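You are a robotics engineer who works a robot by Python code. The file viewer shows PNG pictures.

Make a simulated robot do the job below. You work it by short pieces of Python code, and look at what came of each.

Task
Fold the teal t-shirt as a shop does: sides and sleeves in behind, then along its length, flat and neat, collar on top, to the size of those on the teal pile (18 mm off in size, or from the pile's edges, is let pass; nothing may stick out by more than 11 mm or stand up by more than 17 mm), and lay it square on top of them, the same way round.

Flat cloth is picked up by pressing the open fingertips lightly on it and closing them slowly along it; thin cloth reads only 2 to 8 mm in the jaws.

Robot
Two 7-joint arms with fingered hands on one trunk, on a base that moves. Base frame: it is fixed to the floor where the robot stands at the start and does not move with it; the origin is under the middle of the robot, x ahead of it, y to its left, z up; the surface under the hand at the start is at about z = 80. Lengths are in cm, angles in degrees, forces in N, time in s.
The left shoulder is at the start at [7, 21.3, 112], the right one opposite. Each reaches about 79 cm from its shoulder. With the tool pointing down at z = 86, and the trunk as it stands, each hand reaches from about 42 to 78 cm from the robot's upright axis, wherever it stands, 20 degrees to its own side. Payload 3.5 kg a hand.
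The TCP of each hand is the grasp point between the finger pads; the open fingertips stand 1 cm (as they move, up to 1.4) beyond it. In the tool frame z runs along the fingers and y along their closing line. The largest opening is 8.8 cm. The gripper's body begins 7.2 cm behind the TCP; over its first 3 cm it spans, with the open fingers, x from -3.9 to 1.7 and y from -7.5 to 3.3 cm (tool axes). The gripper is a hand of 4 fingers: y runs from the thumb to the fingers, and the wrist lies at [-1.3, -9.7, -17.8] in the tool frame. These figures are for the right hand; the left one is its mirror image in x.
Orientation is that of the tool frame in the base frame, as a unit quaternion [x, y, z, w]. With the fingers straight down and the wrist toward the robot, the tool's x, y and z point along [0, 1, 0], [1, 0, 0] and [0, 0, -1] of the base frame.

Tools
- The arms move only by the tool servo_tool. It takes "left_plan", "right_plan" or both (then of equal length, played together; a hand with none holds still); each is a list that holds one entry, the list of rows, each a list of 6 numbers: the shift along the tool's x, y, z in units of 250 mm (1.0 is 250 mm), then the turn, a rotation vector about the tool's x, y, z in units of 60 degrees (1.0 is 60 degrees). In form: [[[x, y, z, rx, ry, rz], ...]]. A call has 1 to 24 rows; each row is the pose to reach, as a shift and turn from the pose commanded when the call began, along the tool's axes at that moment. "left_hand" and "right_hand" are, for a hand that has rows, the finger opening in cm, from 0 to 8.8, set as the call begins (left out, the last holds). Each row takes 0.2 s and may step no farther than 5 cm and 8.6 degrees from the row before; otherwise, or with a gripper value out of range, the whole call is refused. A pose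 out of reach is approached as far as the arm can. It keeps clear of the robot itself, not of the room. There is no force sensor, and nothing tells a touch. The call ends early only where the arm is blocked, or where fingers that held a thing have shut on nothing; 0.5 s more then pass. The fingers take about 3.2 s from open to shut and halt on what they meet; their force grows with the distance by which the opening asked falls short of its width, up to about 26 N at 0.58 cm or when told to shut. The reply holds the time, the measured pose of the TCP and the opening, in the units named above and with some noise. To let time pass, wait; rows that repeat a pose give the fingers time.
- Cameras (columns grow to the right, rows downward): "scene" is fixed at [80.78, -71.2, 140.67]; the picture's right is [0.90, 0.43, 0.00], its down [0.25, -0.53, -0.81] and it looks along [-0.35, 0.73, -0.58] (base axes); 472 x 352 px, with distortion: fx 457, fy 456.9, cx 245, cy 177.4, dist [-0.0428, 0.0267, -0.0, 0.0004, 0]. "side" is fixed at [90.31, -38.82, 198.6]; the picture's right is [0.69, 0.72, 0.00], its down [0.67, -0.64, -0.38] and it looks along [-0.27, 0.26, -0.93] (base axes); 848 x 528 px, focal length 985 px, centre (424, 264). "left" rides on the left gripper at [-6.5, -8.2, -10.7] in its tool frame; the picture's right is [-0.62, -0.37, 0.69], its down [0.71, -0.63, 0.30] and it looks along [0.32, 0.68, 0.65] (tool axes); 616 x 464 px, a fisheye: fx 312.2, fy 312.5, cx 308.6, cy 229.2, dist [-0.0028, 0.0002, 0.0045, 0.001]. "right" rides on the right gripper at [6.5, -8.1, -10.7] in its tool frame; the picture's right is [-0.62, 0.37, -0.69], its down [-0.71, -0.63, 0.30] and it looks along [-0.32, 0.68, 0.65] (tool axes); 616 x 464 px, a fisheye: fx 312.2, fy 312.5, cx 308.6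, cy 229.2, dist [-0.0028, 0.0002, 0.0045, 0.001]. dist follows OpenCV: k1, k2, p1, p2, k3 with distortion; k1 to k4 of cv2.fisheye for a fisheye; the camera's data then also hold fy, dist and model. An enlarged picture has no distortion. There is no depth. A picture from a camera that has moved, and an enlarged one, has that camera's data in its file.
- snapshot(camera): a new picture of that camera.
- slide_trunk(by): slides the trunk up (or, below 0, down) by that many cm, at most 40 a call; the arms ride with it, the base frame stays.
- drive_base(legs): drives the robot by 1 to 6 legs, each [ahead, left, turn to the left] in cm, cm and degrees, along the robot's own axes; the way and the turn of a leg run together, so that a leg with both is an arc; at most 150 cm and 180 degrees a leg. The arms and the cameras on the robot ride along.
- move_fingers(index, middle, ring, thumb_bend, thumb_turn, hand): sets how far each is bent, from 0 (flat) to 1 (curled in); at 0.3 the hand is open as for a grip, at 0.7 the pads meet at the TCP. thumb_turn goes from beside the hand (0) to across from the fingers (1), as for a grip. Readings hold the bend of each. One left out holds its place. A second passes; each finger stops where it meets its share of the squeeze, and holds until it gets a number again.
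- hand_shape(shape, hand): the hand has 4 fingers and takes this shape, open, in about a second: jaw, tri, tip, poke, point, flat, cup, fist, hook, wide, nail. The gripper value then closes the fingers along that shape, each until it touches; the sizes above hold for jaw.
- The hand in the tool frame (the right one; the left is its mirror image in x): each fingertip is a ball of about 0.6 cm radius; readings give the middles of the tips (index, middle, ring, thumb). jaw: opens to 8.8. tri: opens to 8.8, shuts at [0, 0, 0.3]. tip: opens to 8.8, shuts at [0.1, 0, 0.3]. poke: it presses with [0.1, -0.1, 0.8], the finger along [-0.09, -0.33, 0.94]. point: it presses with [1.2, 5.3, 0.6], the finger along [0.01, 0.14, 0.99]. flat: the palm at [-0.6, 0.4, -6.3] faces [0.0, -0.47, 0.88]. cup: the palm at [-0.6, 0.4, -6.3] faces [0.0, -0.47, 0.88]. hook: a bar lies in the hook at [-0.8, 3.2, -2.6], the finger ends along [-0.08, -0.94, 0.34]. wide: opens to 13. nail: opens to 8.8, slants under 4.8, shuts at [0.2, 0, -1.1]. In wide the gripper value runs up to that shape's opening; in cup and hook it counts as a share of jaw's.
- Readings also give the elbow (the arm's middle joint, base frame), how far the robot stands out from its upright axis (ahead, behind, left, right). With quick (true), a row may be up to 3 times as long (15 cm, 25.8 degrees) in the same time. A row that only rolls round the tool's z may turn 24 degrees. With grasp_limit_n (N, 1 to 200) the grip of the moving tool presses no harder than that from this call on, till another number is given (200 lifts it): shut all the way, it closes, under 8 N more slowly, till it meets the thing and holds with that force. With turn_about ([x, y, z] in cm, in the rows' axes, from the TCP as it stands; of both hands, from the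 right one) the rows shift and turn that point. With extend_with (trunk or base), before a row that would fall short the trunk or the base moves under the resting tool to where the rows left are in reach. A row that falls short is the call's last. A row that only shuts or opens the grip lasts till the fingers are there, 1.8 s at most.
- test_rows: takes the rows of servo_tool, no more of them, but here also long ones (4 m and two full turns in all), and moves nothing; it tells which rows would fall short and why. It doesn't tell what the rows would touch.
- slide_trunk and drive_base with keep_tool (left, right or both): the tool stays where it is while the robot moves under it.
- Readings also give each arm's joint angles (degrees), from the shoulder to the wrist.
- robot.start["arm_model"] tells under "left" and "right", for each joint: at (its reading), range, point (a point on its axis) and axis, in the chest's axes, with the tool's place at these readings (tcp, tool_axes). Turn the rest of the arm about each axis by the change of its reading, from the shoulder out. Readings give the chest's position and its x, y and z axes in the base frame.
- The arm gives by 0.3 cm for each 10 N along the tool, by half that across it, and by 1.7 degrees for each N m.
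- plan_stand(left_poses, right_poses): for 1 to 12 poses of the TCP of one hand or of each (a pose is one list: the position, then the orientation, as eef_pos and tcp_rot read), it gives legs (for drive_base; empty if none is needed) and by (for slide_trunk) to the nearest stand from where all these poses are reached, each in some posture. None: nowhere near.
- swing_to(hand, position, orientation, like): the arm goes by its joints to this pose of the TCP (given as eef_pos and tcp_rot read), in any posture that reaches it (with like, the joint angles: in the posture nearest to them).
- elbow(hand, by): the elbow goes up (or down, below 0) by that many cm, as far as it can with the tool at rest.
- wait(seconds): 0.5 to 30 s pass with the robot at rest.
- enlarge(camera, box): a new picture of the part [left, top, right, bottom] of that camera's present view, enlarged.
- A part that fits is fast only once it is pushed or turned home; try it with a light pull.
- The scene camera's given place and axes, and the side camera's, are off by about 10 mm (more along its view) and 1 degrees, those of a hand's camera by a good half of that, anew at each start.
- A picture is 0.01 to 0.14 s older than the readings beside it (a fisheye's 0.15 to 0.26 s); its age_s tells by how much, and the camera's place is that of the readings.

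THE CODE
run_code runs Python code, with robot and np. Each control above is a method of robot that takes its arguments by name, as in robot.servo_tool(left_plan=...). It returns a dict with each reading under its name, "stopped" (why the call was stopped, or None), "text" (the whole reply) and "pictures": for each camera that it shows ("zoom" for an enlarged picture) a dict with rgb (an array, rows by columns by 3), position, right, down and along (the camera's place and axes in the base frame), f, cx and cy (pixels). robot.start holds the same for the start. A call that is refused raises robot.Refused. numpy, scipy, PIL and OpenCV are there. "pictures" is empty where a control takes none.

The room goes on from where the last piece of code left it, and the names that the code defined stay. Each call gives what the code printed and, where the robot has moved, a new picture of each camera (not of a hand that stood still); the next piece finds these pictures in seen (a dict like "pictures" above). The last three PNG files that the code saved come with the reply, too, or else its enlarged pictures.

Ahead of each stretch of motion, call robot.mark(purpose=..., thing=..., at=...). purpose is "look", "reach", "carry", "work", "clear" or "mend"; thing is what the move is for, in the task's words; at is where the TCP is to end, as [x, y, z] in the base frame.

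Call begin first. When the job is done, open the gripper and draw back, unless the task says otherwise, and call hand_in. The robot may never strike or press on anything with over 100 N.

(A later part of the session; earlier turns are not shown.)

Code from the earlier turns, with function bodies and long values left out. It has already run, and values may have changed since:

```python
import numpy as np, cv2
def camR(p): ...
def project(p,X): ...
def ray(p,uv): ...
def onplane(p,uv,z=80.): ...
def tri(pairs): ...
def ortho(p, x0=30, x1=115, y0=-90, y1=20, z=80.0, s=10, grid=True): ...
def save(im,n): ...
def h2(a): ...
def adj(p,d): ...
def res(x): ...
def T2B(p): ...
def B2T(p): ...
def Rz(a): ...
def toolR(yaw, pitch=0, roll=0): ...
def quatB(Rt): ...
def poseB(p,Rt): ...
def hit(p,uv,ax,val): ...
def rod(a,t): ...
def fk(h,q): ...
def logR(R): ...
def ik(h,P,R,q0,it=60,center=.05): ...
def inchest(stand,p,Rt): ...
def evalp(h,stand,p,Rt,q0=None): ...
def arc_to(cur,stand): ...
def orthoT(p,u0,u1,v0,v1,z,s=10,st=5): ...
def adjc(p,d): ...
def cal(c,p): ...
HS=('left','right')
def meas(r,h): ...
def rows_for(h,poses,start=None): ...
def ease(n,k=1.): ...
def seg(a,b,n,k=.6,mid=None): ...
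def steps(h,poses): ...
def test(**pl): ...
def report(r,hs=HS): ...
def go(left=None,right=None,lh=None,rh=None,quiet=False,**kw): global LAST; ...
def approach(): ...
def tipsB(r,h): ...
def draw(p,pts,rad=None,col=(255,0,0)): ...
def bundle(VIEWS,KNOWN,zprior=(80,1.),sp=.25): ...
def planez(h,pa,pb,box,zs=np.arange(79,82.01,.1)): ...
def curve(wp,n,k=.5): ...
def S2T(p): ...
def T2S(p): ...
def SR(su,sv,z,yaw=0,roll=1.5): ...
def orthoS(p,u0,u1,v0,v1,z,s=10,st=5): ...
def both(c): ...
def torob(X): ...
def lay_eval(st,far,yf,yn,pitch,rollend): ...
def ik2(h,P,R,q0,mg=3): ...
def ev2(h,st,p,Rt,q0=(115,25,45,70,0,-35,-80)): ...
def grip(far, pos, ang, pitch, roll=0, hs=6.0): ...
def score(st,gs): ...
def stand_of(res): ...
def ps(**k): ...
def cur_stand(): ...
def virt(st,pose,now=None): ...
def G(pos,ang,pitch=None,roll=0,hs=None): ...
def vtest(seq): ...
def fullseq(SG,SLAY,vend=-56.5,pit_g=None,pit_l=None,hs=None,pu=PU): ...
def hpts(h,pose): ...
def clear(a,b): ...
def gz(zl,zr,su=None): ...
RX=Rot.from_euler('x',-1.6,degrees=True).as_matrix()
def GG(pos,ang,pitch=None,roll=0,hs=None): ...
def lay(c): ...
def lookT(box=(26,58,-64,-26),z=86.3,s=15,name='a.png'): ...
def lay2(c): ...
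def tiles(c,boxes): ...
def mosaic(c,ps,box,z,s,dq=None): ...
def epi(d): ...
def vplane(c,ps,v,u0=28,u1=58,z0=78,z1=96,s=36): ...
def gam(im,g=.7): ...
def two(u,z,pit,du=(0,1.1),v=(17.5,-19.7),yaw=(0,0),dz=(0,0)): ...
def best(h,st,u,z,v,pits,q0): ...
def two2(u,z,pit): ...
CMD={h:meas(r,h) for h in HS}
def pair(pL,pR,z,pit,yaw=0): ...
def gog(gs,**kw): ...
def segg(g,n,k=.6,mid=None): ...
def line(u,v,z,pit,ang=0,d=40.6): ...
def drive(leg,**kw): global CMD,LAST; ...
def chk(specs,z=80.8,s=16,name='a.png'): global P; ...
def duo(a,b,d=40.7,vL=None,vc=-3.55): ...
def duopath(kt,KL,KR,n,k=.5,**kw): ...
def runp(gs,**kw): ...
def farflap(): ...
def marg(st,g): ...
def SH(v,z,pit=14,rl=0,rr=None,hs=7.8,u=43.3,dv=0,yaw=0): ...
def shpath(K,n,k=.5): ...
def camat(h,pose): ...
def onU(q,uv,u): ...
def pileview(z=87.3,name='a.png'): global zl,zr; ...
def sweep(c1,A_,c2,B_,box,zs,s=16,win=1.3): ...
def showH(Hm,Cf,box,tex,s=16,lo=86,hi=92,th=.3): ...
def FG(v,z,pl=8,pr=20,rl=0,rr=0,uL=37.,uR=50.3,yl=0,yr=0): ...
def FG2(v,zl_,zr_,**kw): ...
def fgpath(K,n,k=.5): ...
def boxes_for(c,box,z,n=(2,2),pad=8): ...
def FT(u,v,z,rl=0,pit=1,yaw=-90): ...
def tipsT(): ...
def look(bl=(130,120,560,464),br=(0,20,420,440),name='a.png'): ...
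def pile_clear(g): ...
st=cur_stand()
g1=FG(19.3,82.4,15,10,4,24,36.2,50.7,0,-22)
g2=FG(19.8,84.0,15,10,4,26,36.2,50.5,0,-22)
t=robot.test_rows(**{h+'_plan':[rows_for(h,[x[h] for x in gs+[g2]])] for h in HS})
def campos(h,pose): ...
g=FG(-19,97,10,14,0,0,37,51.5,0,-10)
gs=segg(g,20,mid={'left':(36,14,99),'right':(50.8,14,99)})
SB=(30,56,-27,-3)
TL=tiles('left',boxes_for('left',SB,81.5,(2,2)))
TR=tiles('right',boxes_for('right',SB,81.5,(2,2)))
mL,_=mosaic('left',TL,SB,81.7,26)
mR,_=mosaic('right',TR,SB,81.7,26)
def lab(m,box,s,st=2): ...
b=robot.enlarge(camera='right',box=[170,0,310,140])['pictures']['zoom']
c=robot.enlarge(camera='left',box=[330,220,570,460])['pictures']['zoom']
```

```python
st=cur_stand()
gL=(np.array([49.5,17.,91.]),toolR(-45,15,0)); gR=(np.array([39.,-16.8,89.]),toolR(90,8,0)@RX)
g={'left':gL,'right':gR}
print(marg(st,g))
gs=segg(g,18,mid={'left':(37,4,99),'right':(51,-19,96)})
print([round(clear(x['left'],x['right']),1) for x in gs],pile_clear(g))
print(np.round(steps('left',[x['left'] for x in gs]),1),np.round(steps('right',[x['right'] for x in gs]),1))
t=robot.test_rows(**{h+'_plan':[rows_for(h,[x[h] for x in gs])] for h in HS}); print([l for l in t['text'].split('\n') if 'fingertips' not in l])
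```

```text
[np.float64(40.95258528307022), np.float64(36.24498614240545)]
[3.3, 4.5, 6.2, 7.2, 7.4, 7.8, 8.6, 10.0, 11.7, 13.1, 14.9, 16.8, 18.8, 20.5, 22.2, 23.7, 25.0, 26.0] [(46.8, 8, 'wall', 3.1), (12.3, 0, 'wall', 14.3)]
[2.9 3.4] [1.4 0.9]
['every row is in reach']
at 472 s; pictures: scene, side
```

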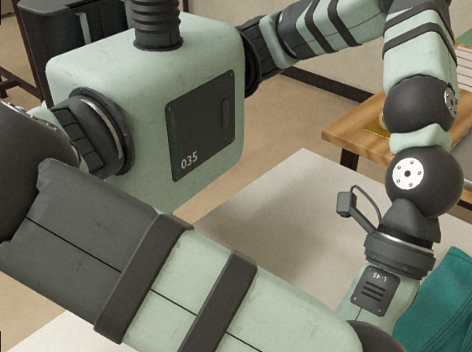

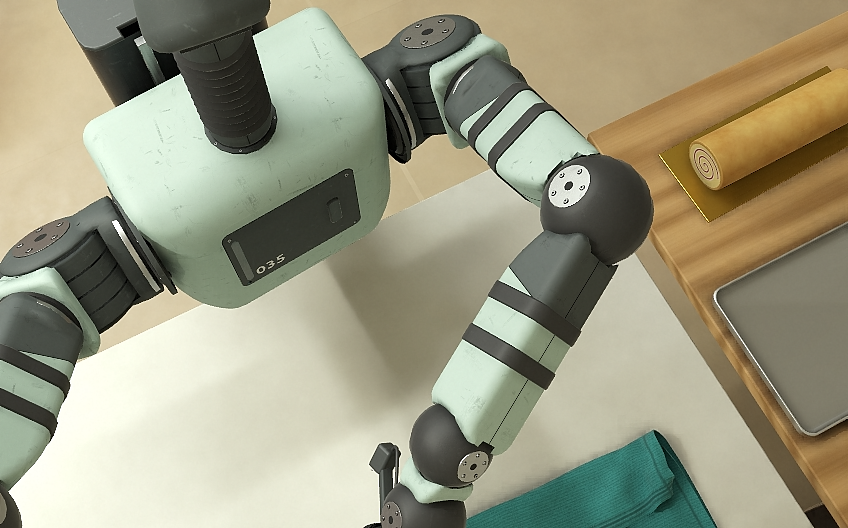

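```python
robot.mark(purpose='reach',thing='turned-back hem corner and upper sleeve of the teal t-shirt',at=[float(x) for x in T2B(gL[0])])
r=gog(gs,lh=2.8,rh=2.8)
HB=(32,58,4,28)
TL=tiles('left',boxes_for('left',HB,81.5,(2,2))); mL,_=mosaic('left',TL,HB,82,24)
TR2=tiles('right',boxes_for('right',SB,81.5,(2,2))); mR2,_=mosaic('right',TR2,SB,81.7,24)
save(np.hstack([lab(mL,HB,24),lab(mR2,SB,24)]),'a.png')
_=look(bl=(240,150,560,464),br=(60,100,400,440),name='b.png')
```

```text
t 476.1 chest z 110.27
left p [49.49 17.27 90.99] err [-0.01  0.27 -0.01] rot err [-0.3 -0.  -0.2] gap 2.58 bend [0.57, 0.57, 0.57, 0.59, 1.0] 
   tips [[-0.53, 1.94, 0.39], [0.89, 2.06, 0.31], [2.33, 2.1, 0.04], [-0.05, -2.13, 0.23]] q [115.7, 45.1, 49.1, 90.3, 18.1, -10.0, -89.1]
right p [ 38.96 -16.54  89.07] err [-0.04  0.26  0.07] rot err [-0.4 -0.1 -0.2] gap 2.83 bend [0.57, 0.58, 0.57, 0.56, 1.0] 
   tips [[0.47, 2.0, 0.31], [-0.94, 1.99, 0.29], [-2.3, 2.03, -0.03], [-0.04, -2.16, 0.19]] q [132.9, 33.9, 24.4, 109.0, 1.8, -23.5, -97.2]
at 476 s; pictures: scene, right, left, side, a.png, b.png
```

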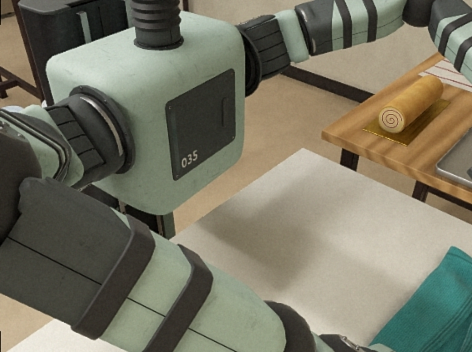

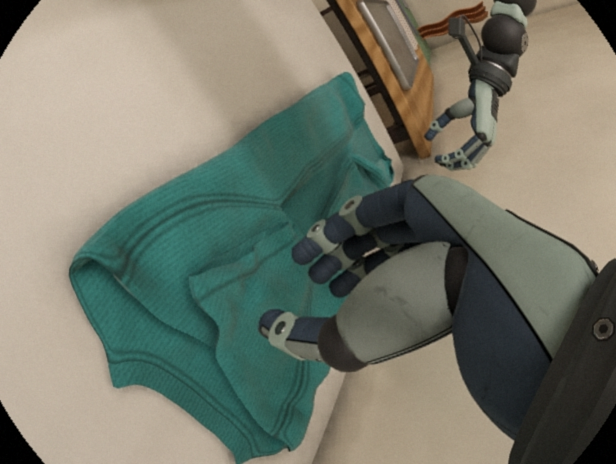

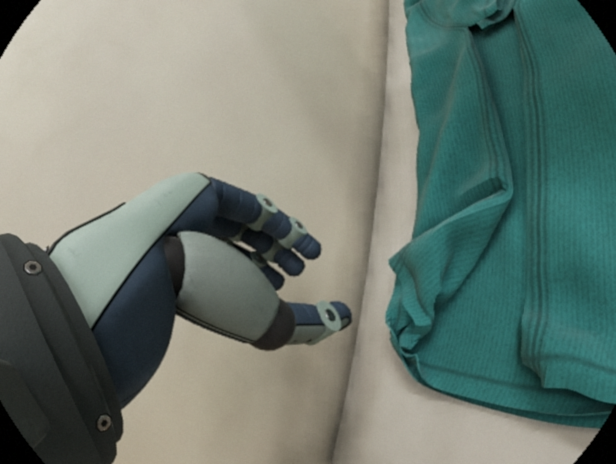

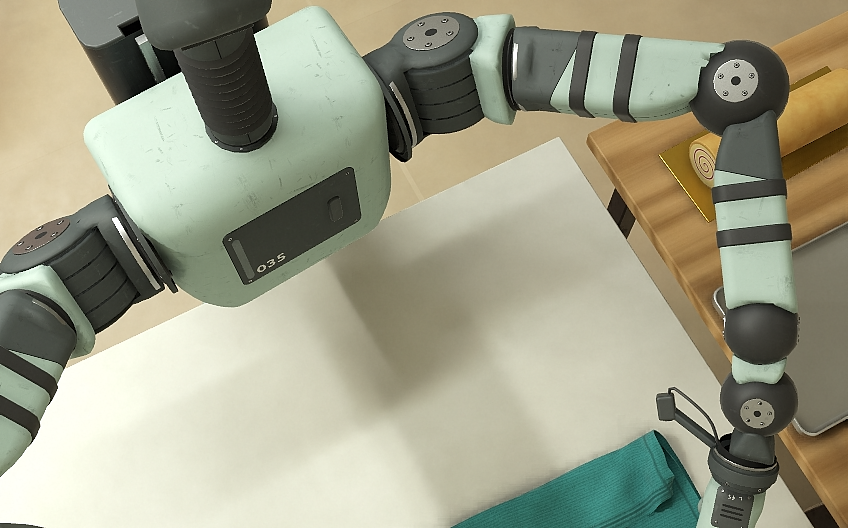

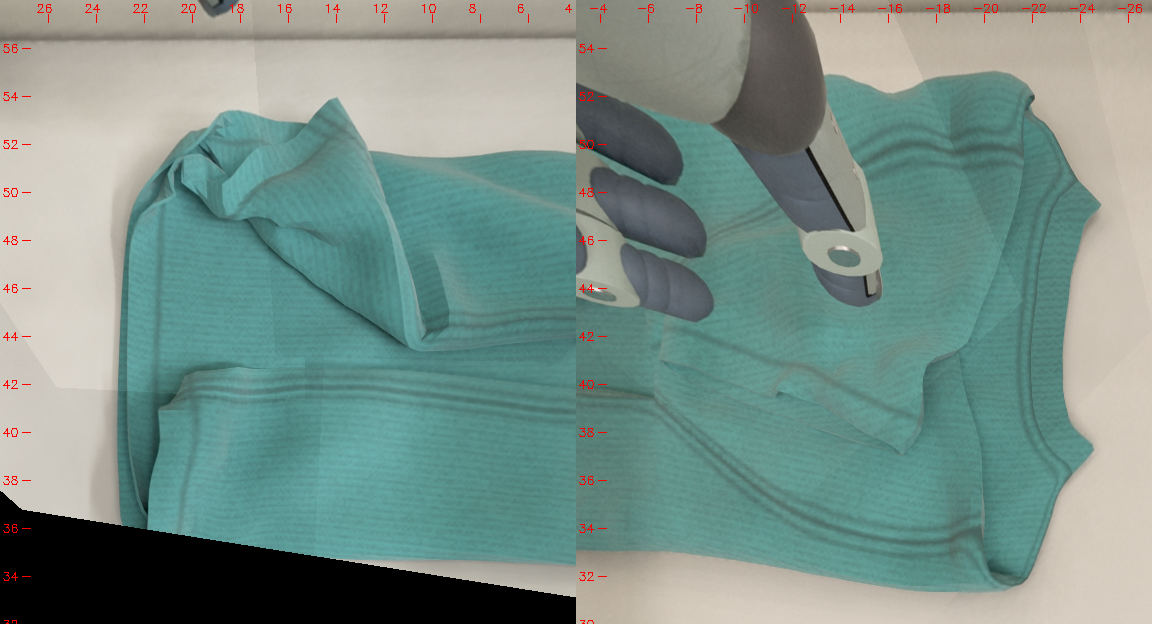

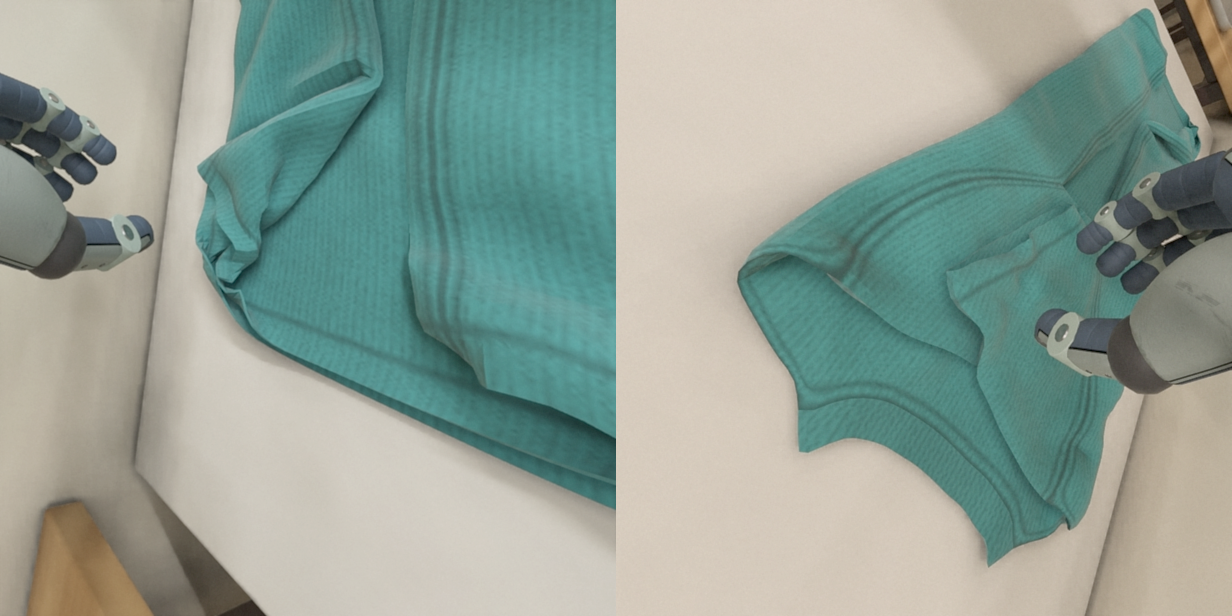

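```python
a=robot.enlarge(camera='left',box=[365,230,515,400])['pictures']['zoom']; save(gam(a['rgb'],.65),'a.png')
b=robot.enlarge(camera='right',box=[320,130,420,210])['pictures']['zoom']; save(gam(b['rgb'],.6),'b.png')
c=robot.enlarge(camera='right',box=[150,210,320,380])['pictures']['zoom']; save(gam(c['rgb'],.6),'c.png')
pL=robot.snapshot(camera='left')['pictures']['left']; qL=cal('left',pL); qR_old=cal('right',TR[0]); print(B2T(qL['position']).round(1))
def ortho_ray(C,P): return C,(P-C)/np.linalg.norm(P-C)
def isect(rs):
    A=np.zeros((3,3)); b=np.zeros(3)
    for C,P in rs:
        C=np.array(C,float); d=np.array(P,float)-C; d/=np.linalg.norm(d); M=np.eye(3)-np.outer(d,d); A+=M; b+=M@C
    X=np.linalg.solve(A,b); return X.round(2),[round(float(np.linalg.norm(np.cross(X-np.array(C),(np.array(P)-np.array(C))/np.linalg.norm(np.array(P)-np.array(C))))),2) for C,P in rs]
C1=B2T(cal('right',TR[0])['position']); C2=B2T(cal('right',TR2[0])['position']); CL=B2T(qL['position']); print(C1.round(1),C2.round(1))
print('sleeve tip',isect([(C1,(36.7,-16.4,81.7)),(C2,(37.15,-16.55,81.7))]))
print('neck near',isect([(C1,(37.7,-24.35,81.7)),(C2,(37.3,-24.55,81.7))]))
print('neck far',isect([(C1,(48.05,-24.7,81.7)),(C2,(47.5,-24.8,81.7))]))
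print('crossing',isect([(C1,(41.2,-18.8,81.7)),(C2,(41.3,-19.0,81.7))]))
print('dog ear',isect([(C1,(53.2,15.2,81.5)),(CL,(53.9,14.0,82))]))
print('apex',isect([(C1,(43.9,10.8,81.5)),(CL,(43.5,10.6,82))]))
```

```text
[36.3 18.9 98.8]
[ 41.6 -25.6 105.3] [ 31.2 -24.5  98.5]
sleeve tip (array([ 36.88, -16.8 ,  82.46]), [0.1, 0.1])
neck near (array([ 37.57, -24.43,  80.99]), [0.12, 0.12])
neck far (array([ 48.25, -24.74,  80.94]), [0.07, 0.07])
crossing (array([ 41.21, -18.95,  81.87]), [0.1, 0.1])
dog ear (array([53.09, 14.11, 82.37]), [0.3, 0.3])
apex (array([43.77, 10.44, 81.68]), [0.12, 0.12])
at 476 s; pictures: a.png, b.png, c.png
```

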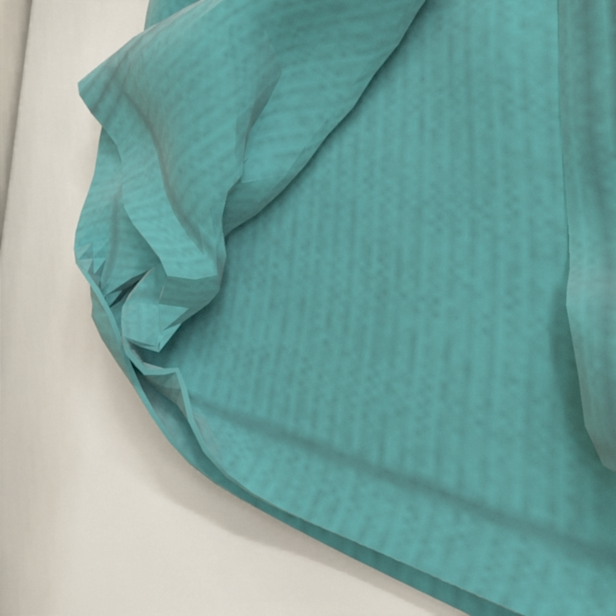

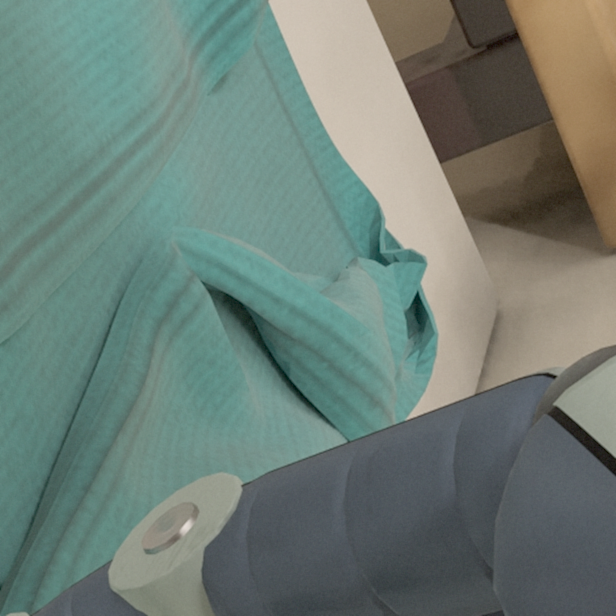

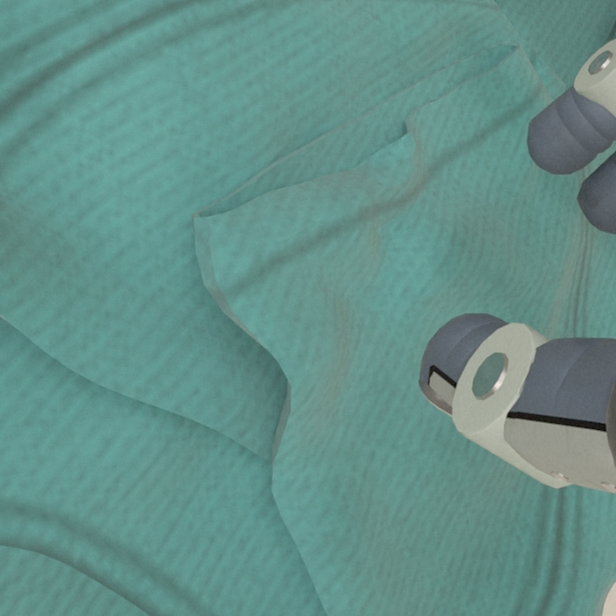

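```python
gL=(np.array([52.4,13.55,82.45]),toolR(-60,15,0)); gR=(np.array([38.7,-17.35,82.35]),toolR(90,8,0)@RX)
g={'left':gL,'right':gR}; print(marg(st,g),pile_clear(g))
robot.mark(purpose='reach',thing='turned-back hem corner and upper sleeve of the teal t-shirt',at=[float(x) for x in T2B(gL[0])])
r=runp(segg(g,8,mid={'left':(52.4,13.6,88),'right':(38.7,-17.35,86)}))
_=look(bl=(240,190,440,390),br=(180,190,380,390))
```

```text
[np.float64(40.3958938305756), np.float64(38.16417593840002)] [(42.0, 8, 'wall', 0.5), (6.9, 0, 'wall', 14.6)]
[1.6 2.5] [1.1 0. ]
t 478.1 chest z 110.27
left p [52.41 13.79 82.47] err [0.01 0.24 0.02] rot err [-0.1 -0.2 -0.1] gap 2.58 bend [0.57, 0.57, 0.57, 0.59, 1.0] 
   tips [[-0.53, 1.94, 0.39], [0.89, 2.06, 0.31], [2.33, 2.1, 0.04], [-0.05, -2.13, 0.23]] q [101.7, 32.1, 46.5, 72.0, 7.0, -20.4, -99.4]
right p [ 38.71 -17.07  82.41] err [0.01 0.28 0.06] rot err [-0.3 -0.  -0.2] gap 2.83 bend [0.57, 0.58, 0.57, 0.56, 1.0] 
   tips [[0.47, 2.0, 0.31], [-0.94, 1.99, 0.29], [-2.3, 2.03, -0.03], [-0.04, -2.16, 0.19]] q [122.7, 33.1, 22.5, 106.7, -2.7, -17.6, -102.3]
at 478 s; pictures: scene, right, left, side, a.png
```

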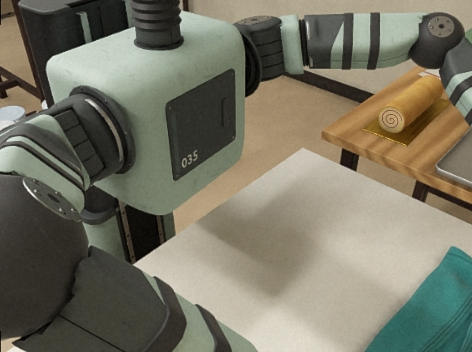

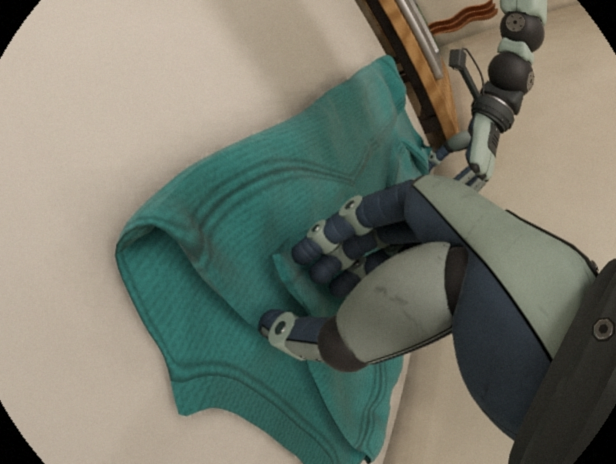

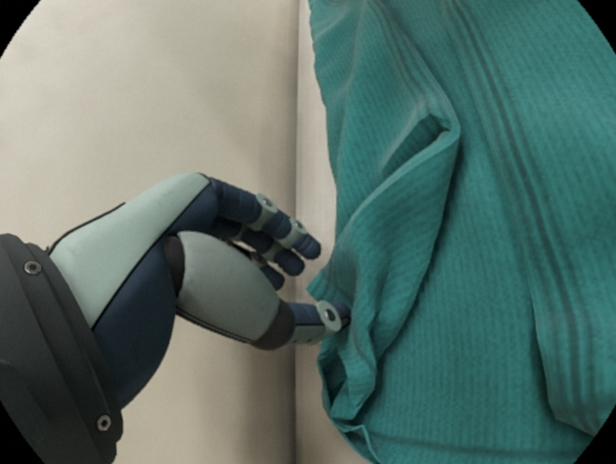

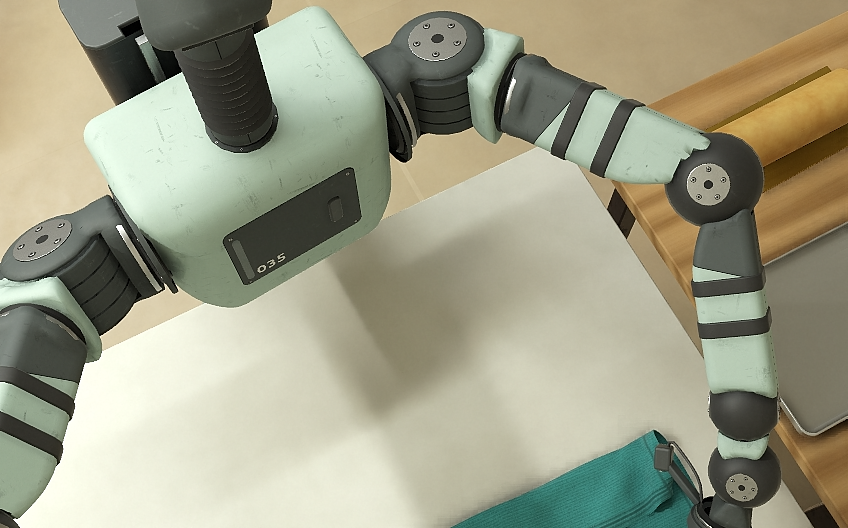

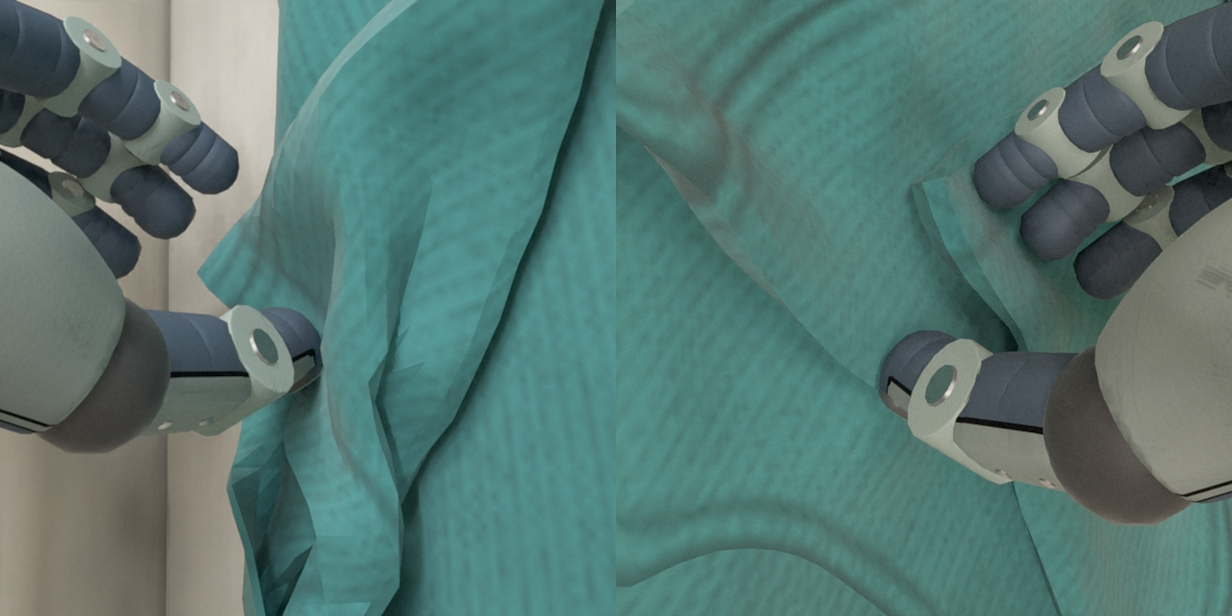

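```python
def mv(h,d,R=None): return (CMD[h][0]+np.array(d,float),CMD[h][1] if R is None else R)
yl=toolR(-60,15,0)[:,1]
r=gog(segg({'left':mv('left',[-.3,.5,-.1]),'right':mv('right',[0,.55,-.15])},3),lh=1.5,rh=1.5,quiet=True)
r=gog(segg({'left':mv('left',[-.25,.4,0]),'right':mv('right',[0,.5,0])},5),lh=0,rh=0)
robot.mark(purpose='mend',thing='hem corner and upper sleeve of the teal t-shirt',at=[float(x) for x in T2B([50.3,15.8,85.7])])
r=gog(segg({'left':(np.array([50.3,15.8,85.7]),toolR(-48,15,0)),'right':(np.array([40.3,-16.6,86.5]),CMD['right'][1])},6))
_=look(bl=(240,130,540,430),br=(100,130,400,430))
```

```text
t 481.5 chest z 110.27
left p [51.85 14.7  82.35] err [ 0.    0.25 -0.  ] rot err [-0.1 -0.1 -0.1] gap 0.4 bend [0.68, 0.7, 0.71, 0.7, 1.0] 
   tips [[-0.63, 0.82, 0.35], [1.06, 0.78, 0.18], [2.28, 0.34, -0.01], [0.08, -0.14, -0.09]] q [102.2, 33.7, 45.8, 73.3, 6.6, -20.5, -100.0]
right p [ 38.76 -16.07  82.22] err [0.06 0.23 0.02] rot err [-0.3 -0.  -0.2] gap 0.0 bend [0.7, 0.71, 0.72, 0.68, 1.0] 
   tips [[0.41, 0.25, 0.41], [-0.94, 0.47, 0.23], [-2.32, -0.12, -0.02], [0.1, -0.76, 0.15]] q [121.8, 31.7, 23.6, 106.4, -2.7, -16.7, -101.3]
t 483.5 chest z 110.18
left p [50.31 16.08 85.63] err [ 0.01  0.28 -0.07] rot err [-0.  -0.2 -0. ] gap 0.25 bend [0.68, 0.7, 0.71, 0.7, 1.0] 
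   tips [[-0.63, 0.82, 0.35], [1.03, 0.59, 0.2], [2.28, 0.3, 0.04], [0.08, -0.14, -0.09]] q [107.7, 41.4, 48.6, 85.8, 12.2, -8.9, -92.9]
right p [ 40.36 -16.35  86.53] err [0.06 0.25 0.03] rot err [-0.3 -0.  -0.2] gap 0.0 bend [0.69, 0.71, 0.72, 0.69, 1.0] 
   tips [[0.41, 0.25, 0.41], [-0.49, 0.42, 0.24], [-2.32, -0.12, -0.02], [0.27, -0.8, 0.16]] q [127.8, 31.8, 24.0, 104.6, -0.8, -23.0, -98.1]
at 484 s; pictures: scene, right, left, side, a.png
```

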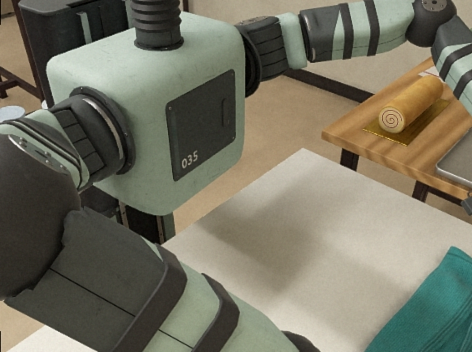

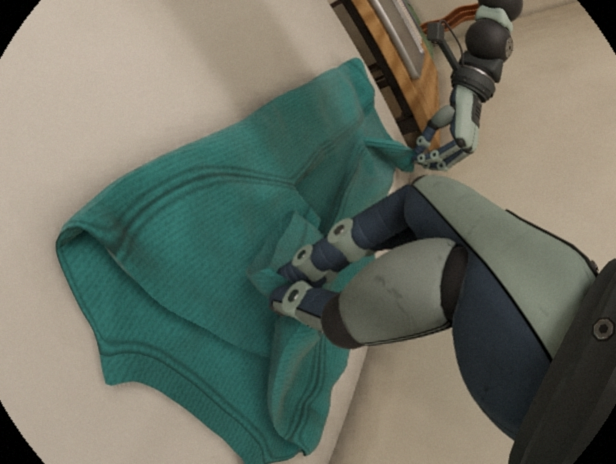

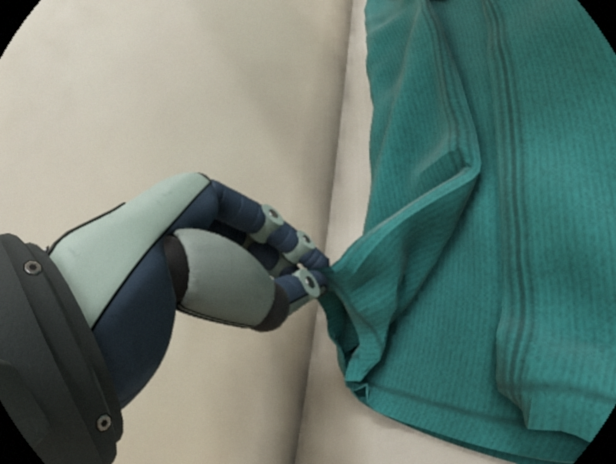

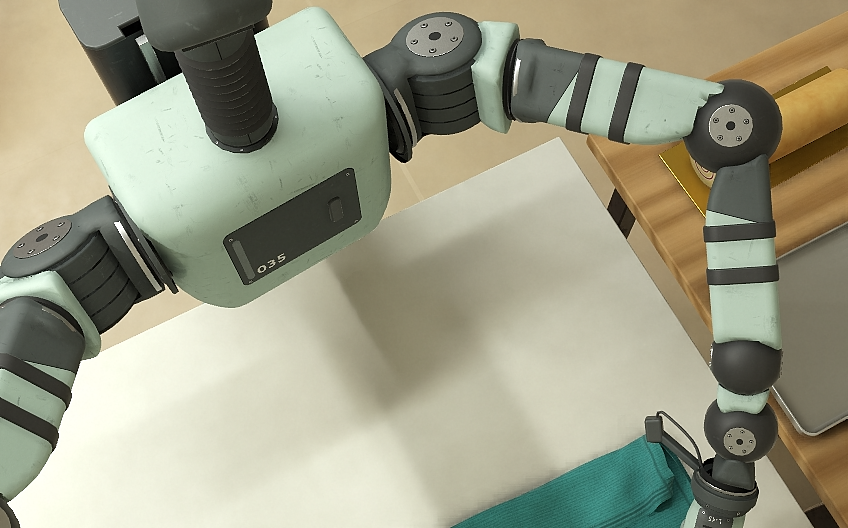

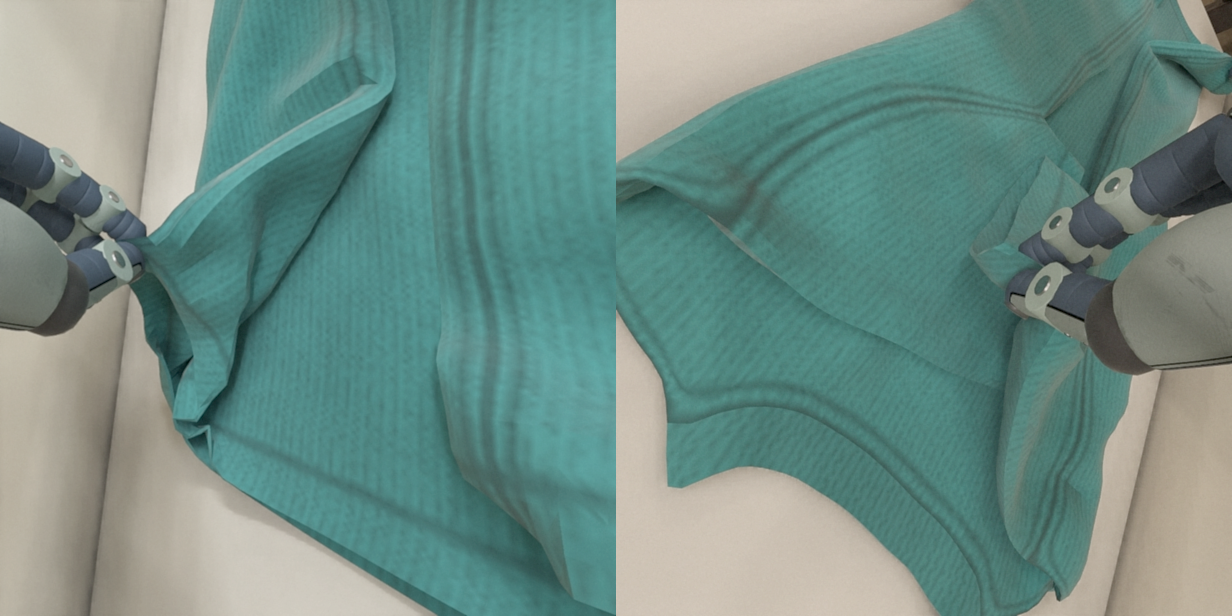

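```python
g={'left':(np.array([44.9,20.0,83.6]),toolR(-10,10,0)),'right':(np.array([52.0,-18.3,93.3]),toolR(90,13,0)@RX)}
print(marg(st,g),pile_clear(g))
gs=segg(g,12,mid={'left':(47.5,18.2,88.5),'right':(45,-17.5,92)})
robot.mark(purpose='work',thing='hem corner and upper sleeve of the teal t-shirt',at=[float(x) for x in T2B(g['left'][0])])
r=runp(gs)
_=look(bl=(220,130,540,450),br=(0,100,400,464))
```

```text
[np.float64(37.96732864987651), np.float64(46.46729309915376)] [(45.8, 0, 'wall', 7.6), (12.7, 11, 'wall', 2.4)]
[0.9 4.3] [1.5 0.6]
t 486.5 chest z 110.18
left p [44.92 20.26 83.57] err [ 0.02  0.26 -0.03] rot err [-0.2 -0.   0.1] gap 0.15 bend [0.68, 0.7, 0.71, 0.7, 1.0] 
   tips [[-0.48, 0.78, 0.4], [0.86, 0.62, 0.13], [2.28, 0.3, 0.04], [0.08, -0.14, -0.09]] q [110.2, 51.0, 48.1, 105.7, 23.1, 22.7, -60.5]
right p [ 52.06 -18.03  93.35] err [0.06 0.27 0.05] rot err [-0.2  0.2 -0.2] gap 0.0 bend [0.69, 0.7, 0.72, 0.69, 1.0] 
   tips [[0.41, 0.25, 0.41], [-0.49, 0.42, 0.24], [-2.32, -0.12, -0.02], [0.27, -0.8, 0.16]] q [123.3, 26.0, 27.5, 74.8, -3.2, -42.9, -95.4]
at 487 s; pictures: scene, right, left, side, a.png
```

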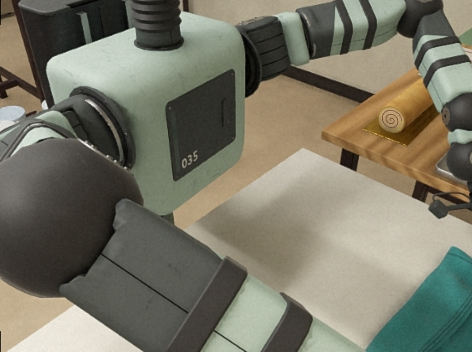

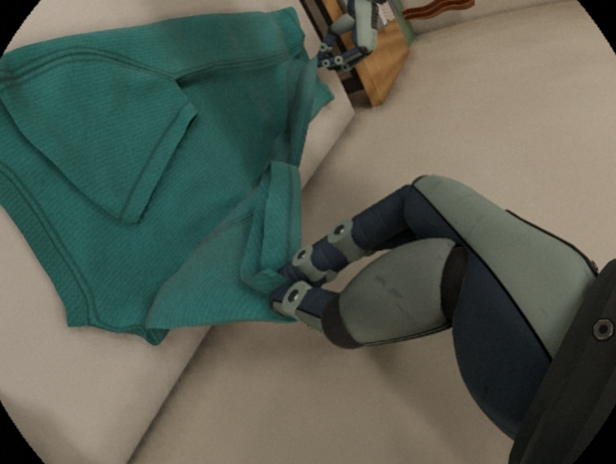

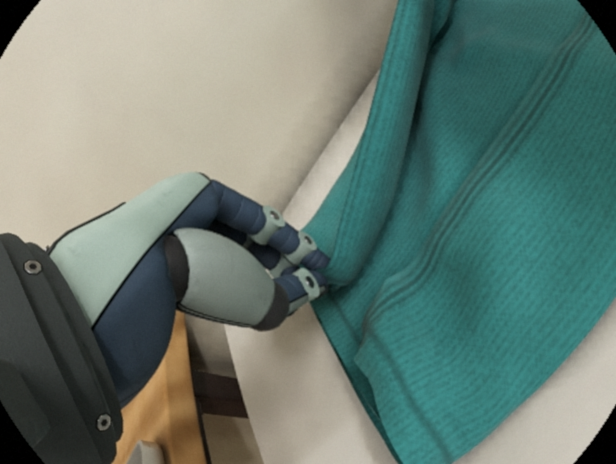

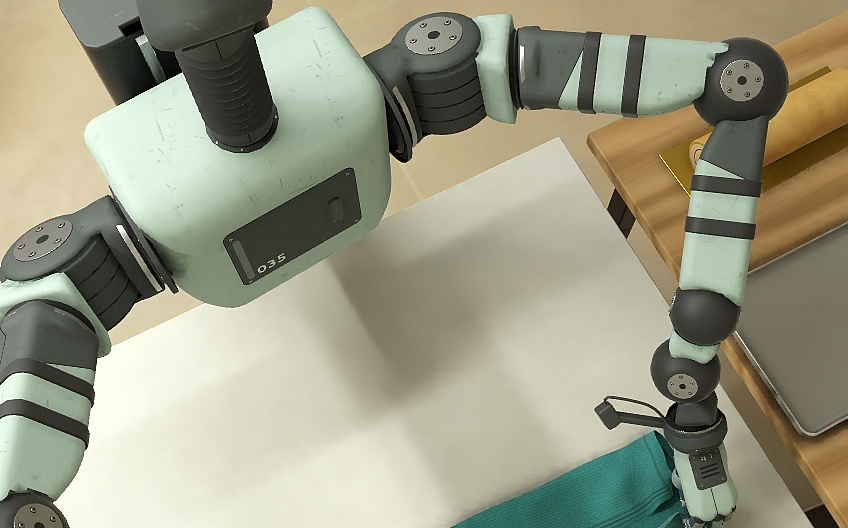

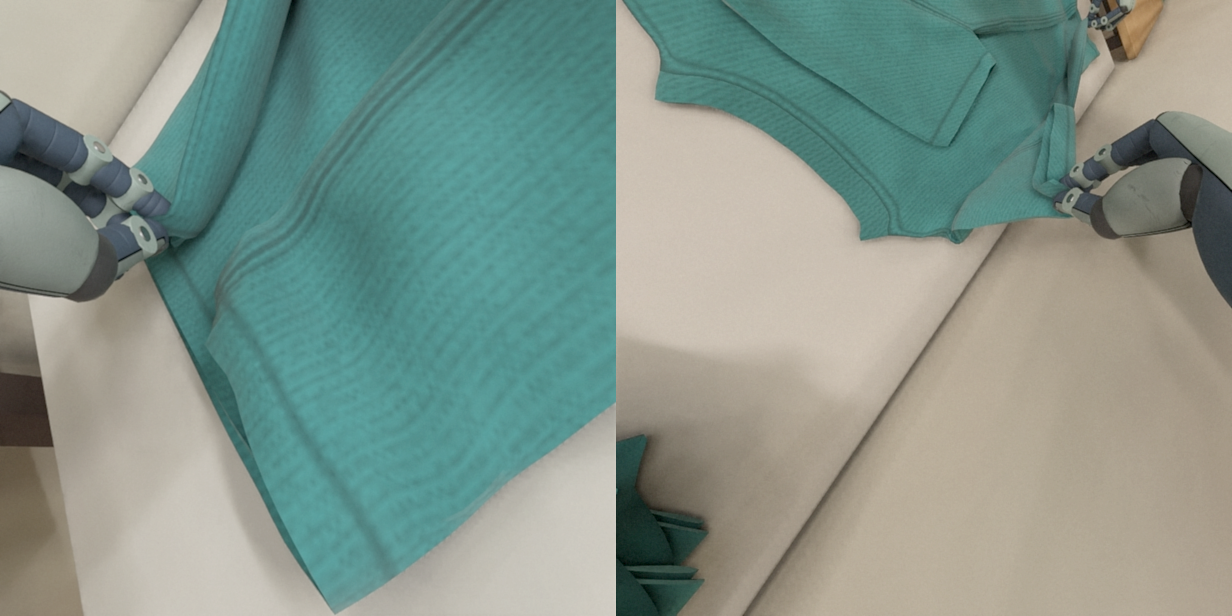

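```python
FB=(28,58,-28,26)
TR3=tiles('right',boxes_for('right',FB,81.2,(2,3))); mR3,_=mosaic('right',TR3,FB,81.2,20)
save(lab(mR3,FB,20),'a.png')
b=robot.enlarge(camera='right',box=[255,0,375,130])['pictures']['zoom']; save(gam(b['rgb'],.6),'b.png')
c=robot.enlarge(camera='right',box=[110,140,330,360])['pictures']['zoom']; save(gam(c['rgb'],.6),'c.png')
```

```text
at 487 s; pictures: a.png, b.png, c.png
```

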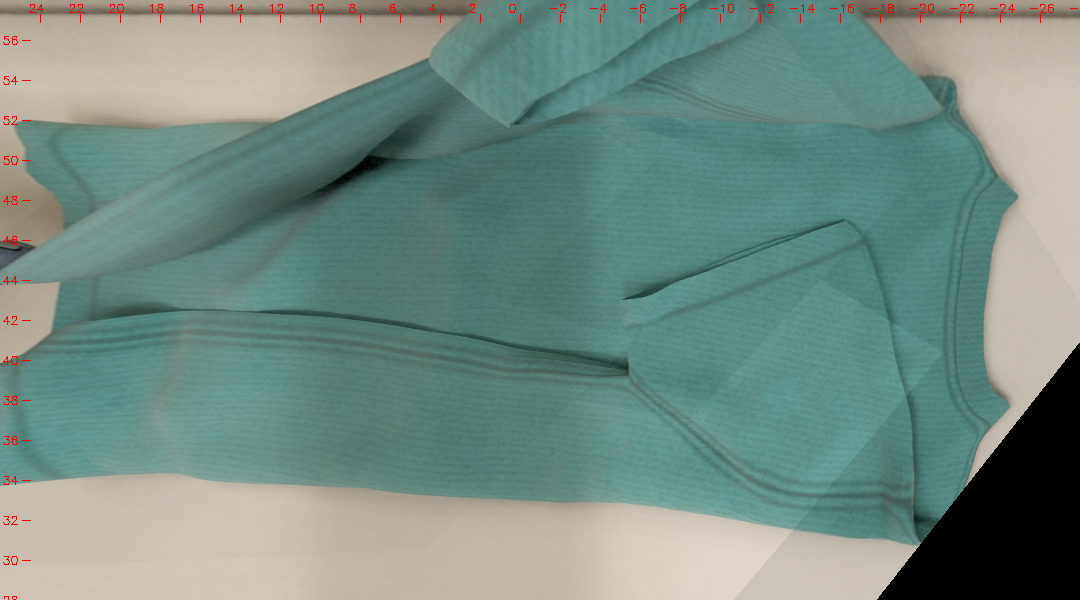

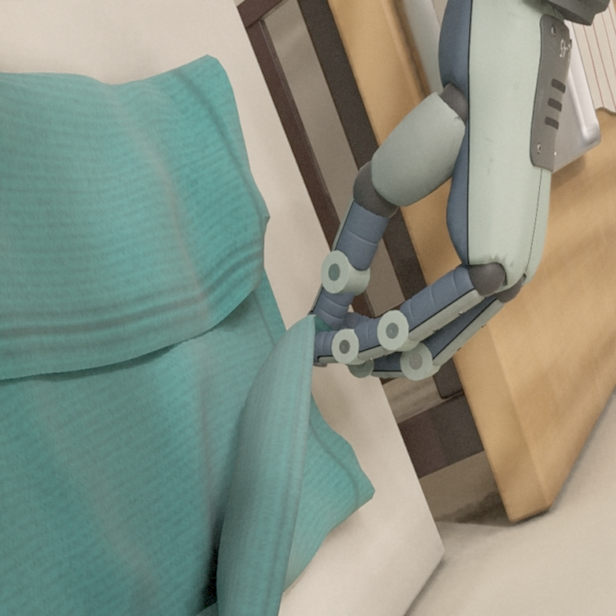

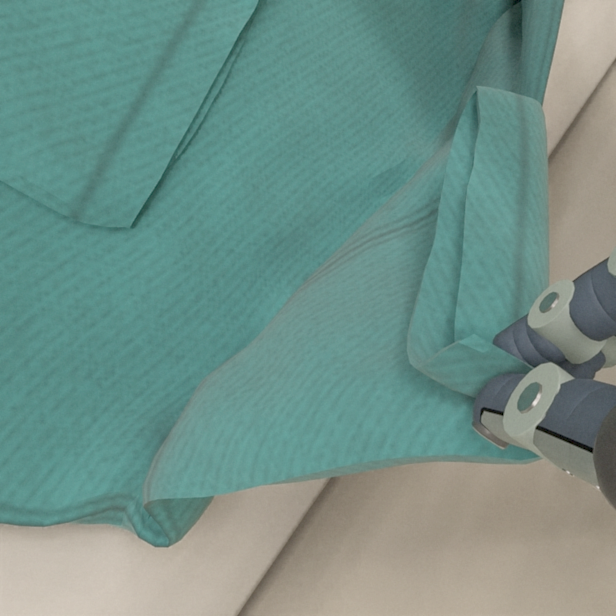

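```python
gRn=CMD['right']
for p,yaw,pit in [((44.3,-17.7,81.7),-78,8),((47.8,-14,82.5),-65,12),((47.8,-14,82.5),-65,20),((44,-17,88),-78,10)]:
    gl=(np.array(p,float),toolR(yaw,pit,0)); print(p,round(clear(gl,gRn),1),np.round(marg(st,{'left':gl,'right':gRn}),1))
L1=seg(CMD['left'],(np.array([44.3,20.6,82.4]),toolR(-5,10,0)),3)
r=go(left=L1,quiet=True)
robot.mark(purpose='clear',thing='hem corner of the teal t-shirt',at=[float(x) for x in T2B([43.5,20.8,83.5])])
r=go(left=seg(CMD['left'],(np.array([43.6,20.8,83.3]),toolR(-5,10,0)),4),lh=2.8,quiet=True)
gl=(np.array([42.5,-15.5,87.5]),toolR(-78,10,0))
pp=curve([CMD['left'][0],(42.5,19,88),(40,5,93),(40.5,-10,91.5),gl[0]],18); ss=seg(CMD['left'],gl,18); L=[(p,s[1]) for p,s in zip(pp,ss)]
print([round(clear(x,gRn),1) for x in L],np.round(steps('left',L),1)); t=robot.test_rows(left_plan=[rows_for('left',L)]); print([l for l in t['text'].split('\n') if 'fingertips' not in l])
b=robot.enlarge(camera='right',box=[220,0,375,170])['pictures']['zoom']; save(gam(b['rgb'],.6),'b.png')
```

```text
(44.3, -17.7, 81.7) 3.1 [20.4 46.5]
(47.8, -14, 82.5) 1.7 [26.5 46.5]
(47.8, -14, 82.5) 2.3 [29.  46.5]
(44, -17, 88) 2.8 [23.9 46.5]
[30.6, 30.8, 30.2, 28.7, 26.5, 23.8, 20.9, 17.9, 15.1, 12.5, 10.2, 7.6, 5.7, 4.7, 4.5, 4.7, 4.3, 4.3] [3.2 5.4]
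['every row is in reach']
at 489 s; pictures: scene, left, side, b.png
```

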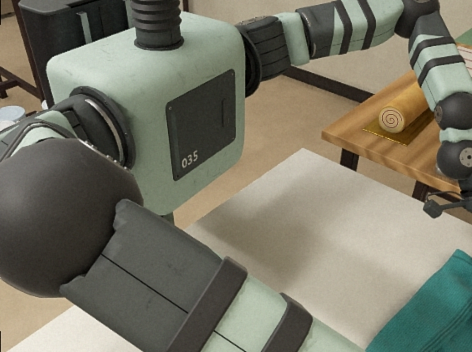

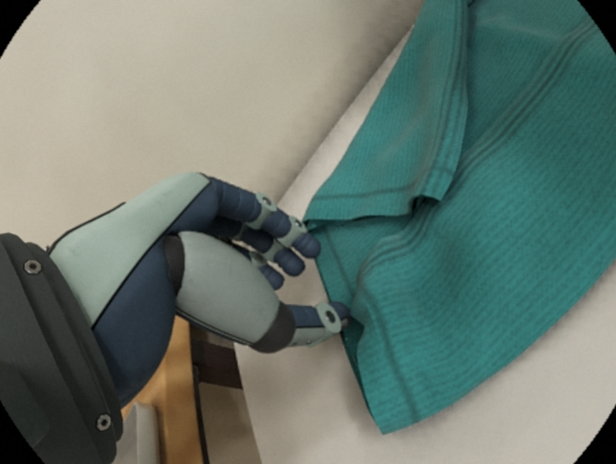

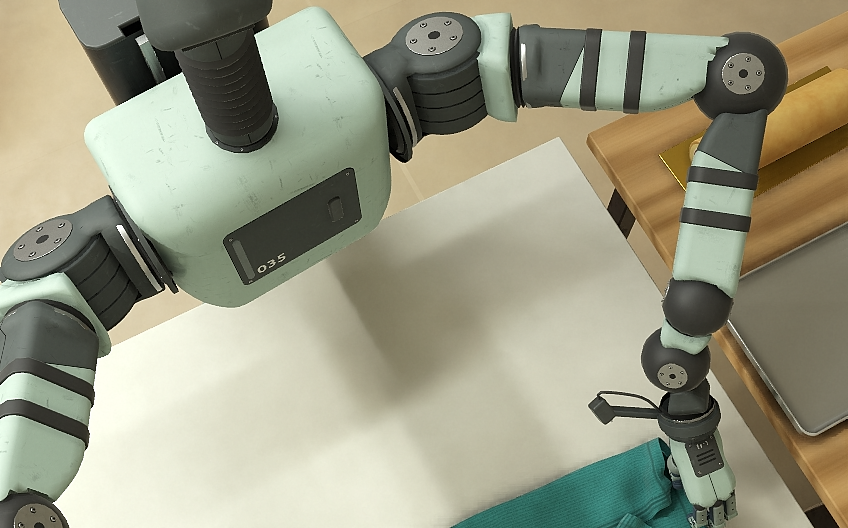

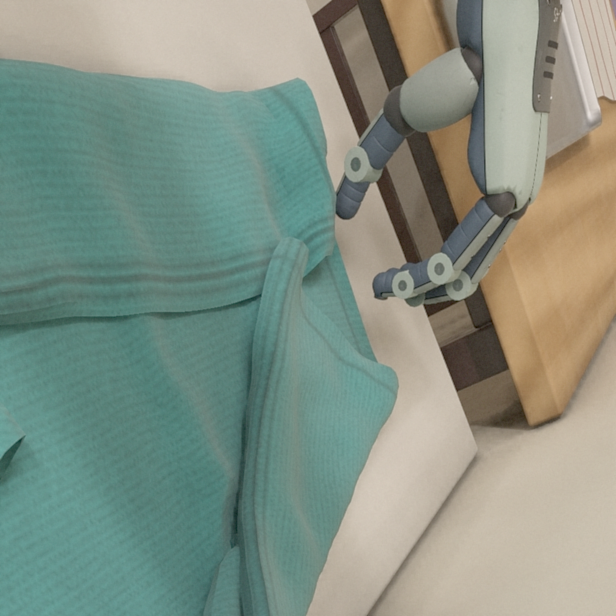

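```python
robot.mark(purpose='reach',thing='near sleeve of the teal t-shirt',at=[float(x) for x in T2B([44.3,-17.7,81.7])])
r=go(left=L)
TL=tiles('left',boxes_for('left',SB,81.2,(2,2))); mL,_=mosaic('left',TL,SB,81.2,24)
TR=tiles('right',boxes_for('right',SB,81.2,(2,2))); mR,_=mosaic('right',TR,SB,81.2,24)
save(np.hstack([lab(mL,SB,24),lab(mR,SB,24)]),'a.png')
```

```text
t 494.1 chest z 110.17
left p [ 42.47 -15.3   87.49] err [-0.03  0.2  -0.01] rot err [-0.3 -0.   0. ] gap 2.88 bend [0.57, 0.58, 0.57, 0.57, 1.0] 
   tips [[-0.54, 1.93, 0.31], [0.89, 2.07, 0.34], [2.27, 2.08, -0.05], [-0.08, -2.1, 0.21]] q [107.9, 3.3, 60.8, 81.8, 23.6, -11.5, -85.5]
at 494 s; pictures: scene, left, side, a.png
```

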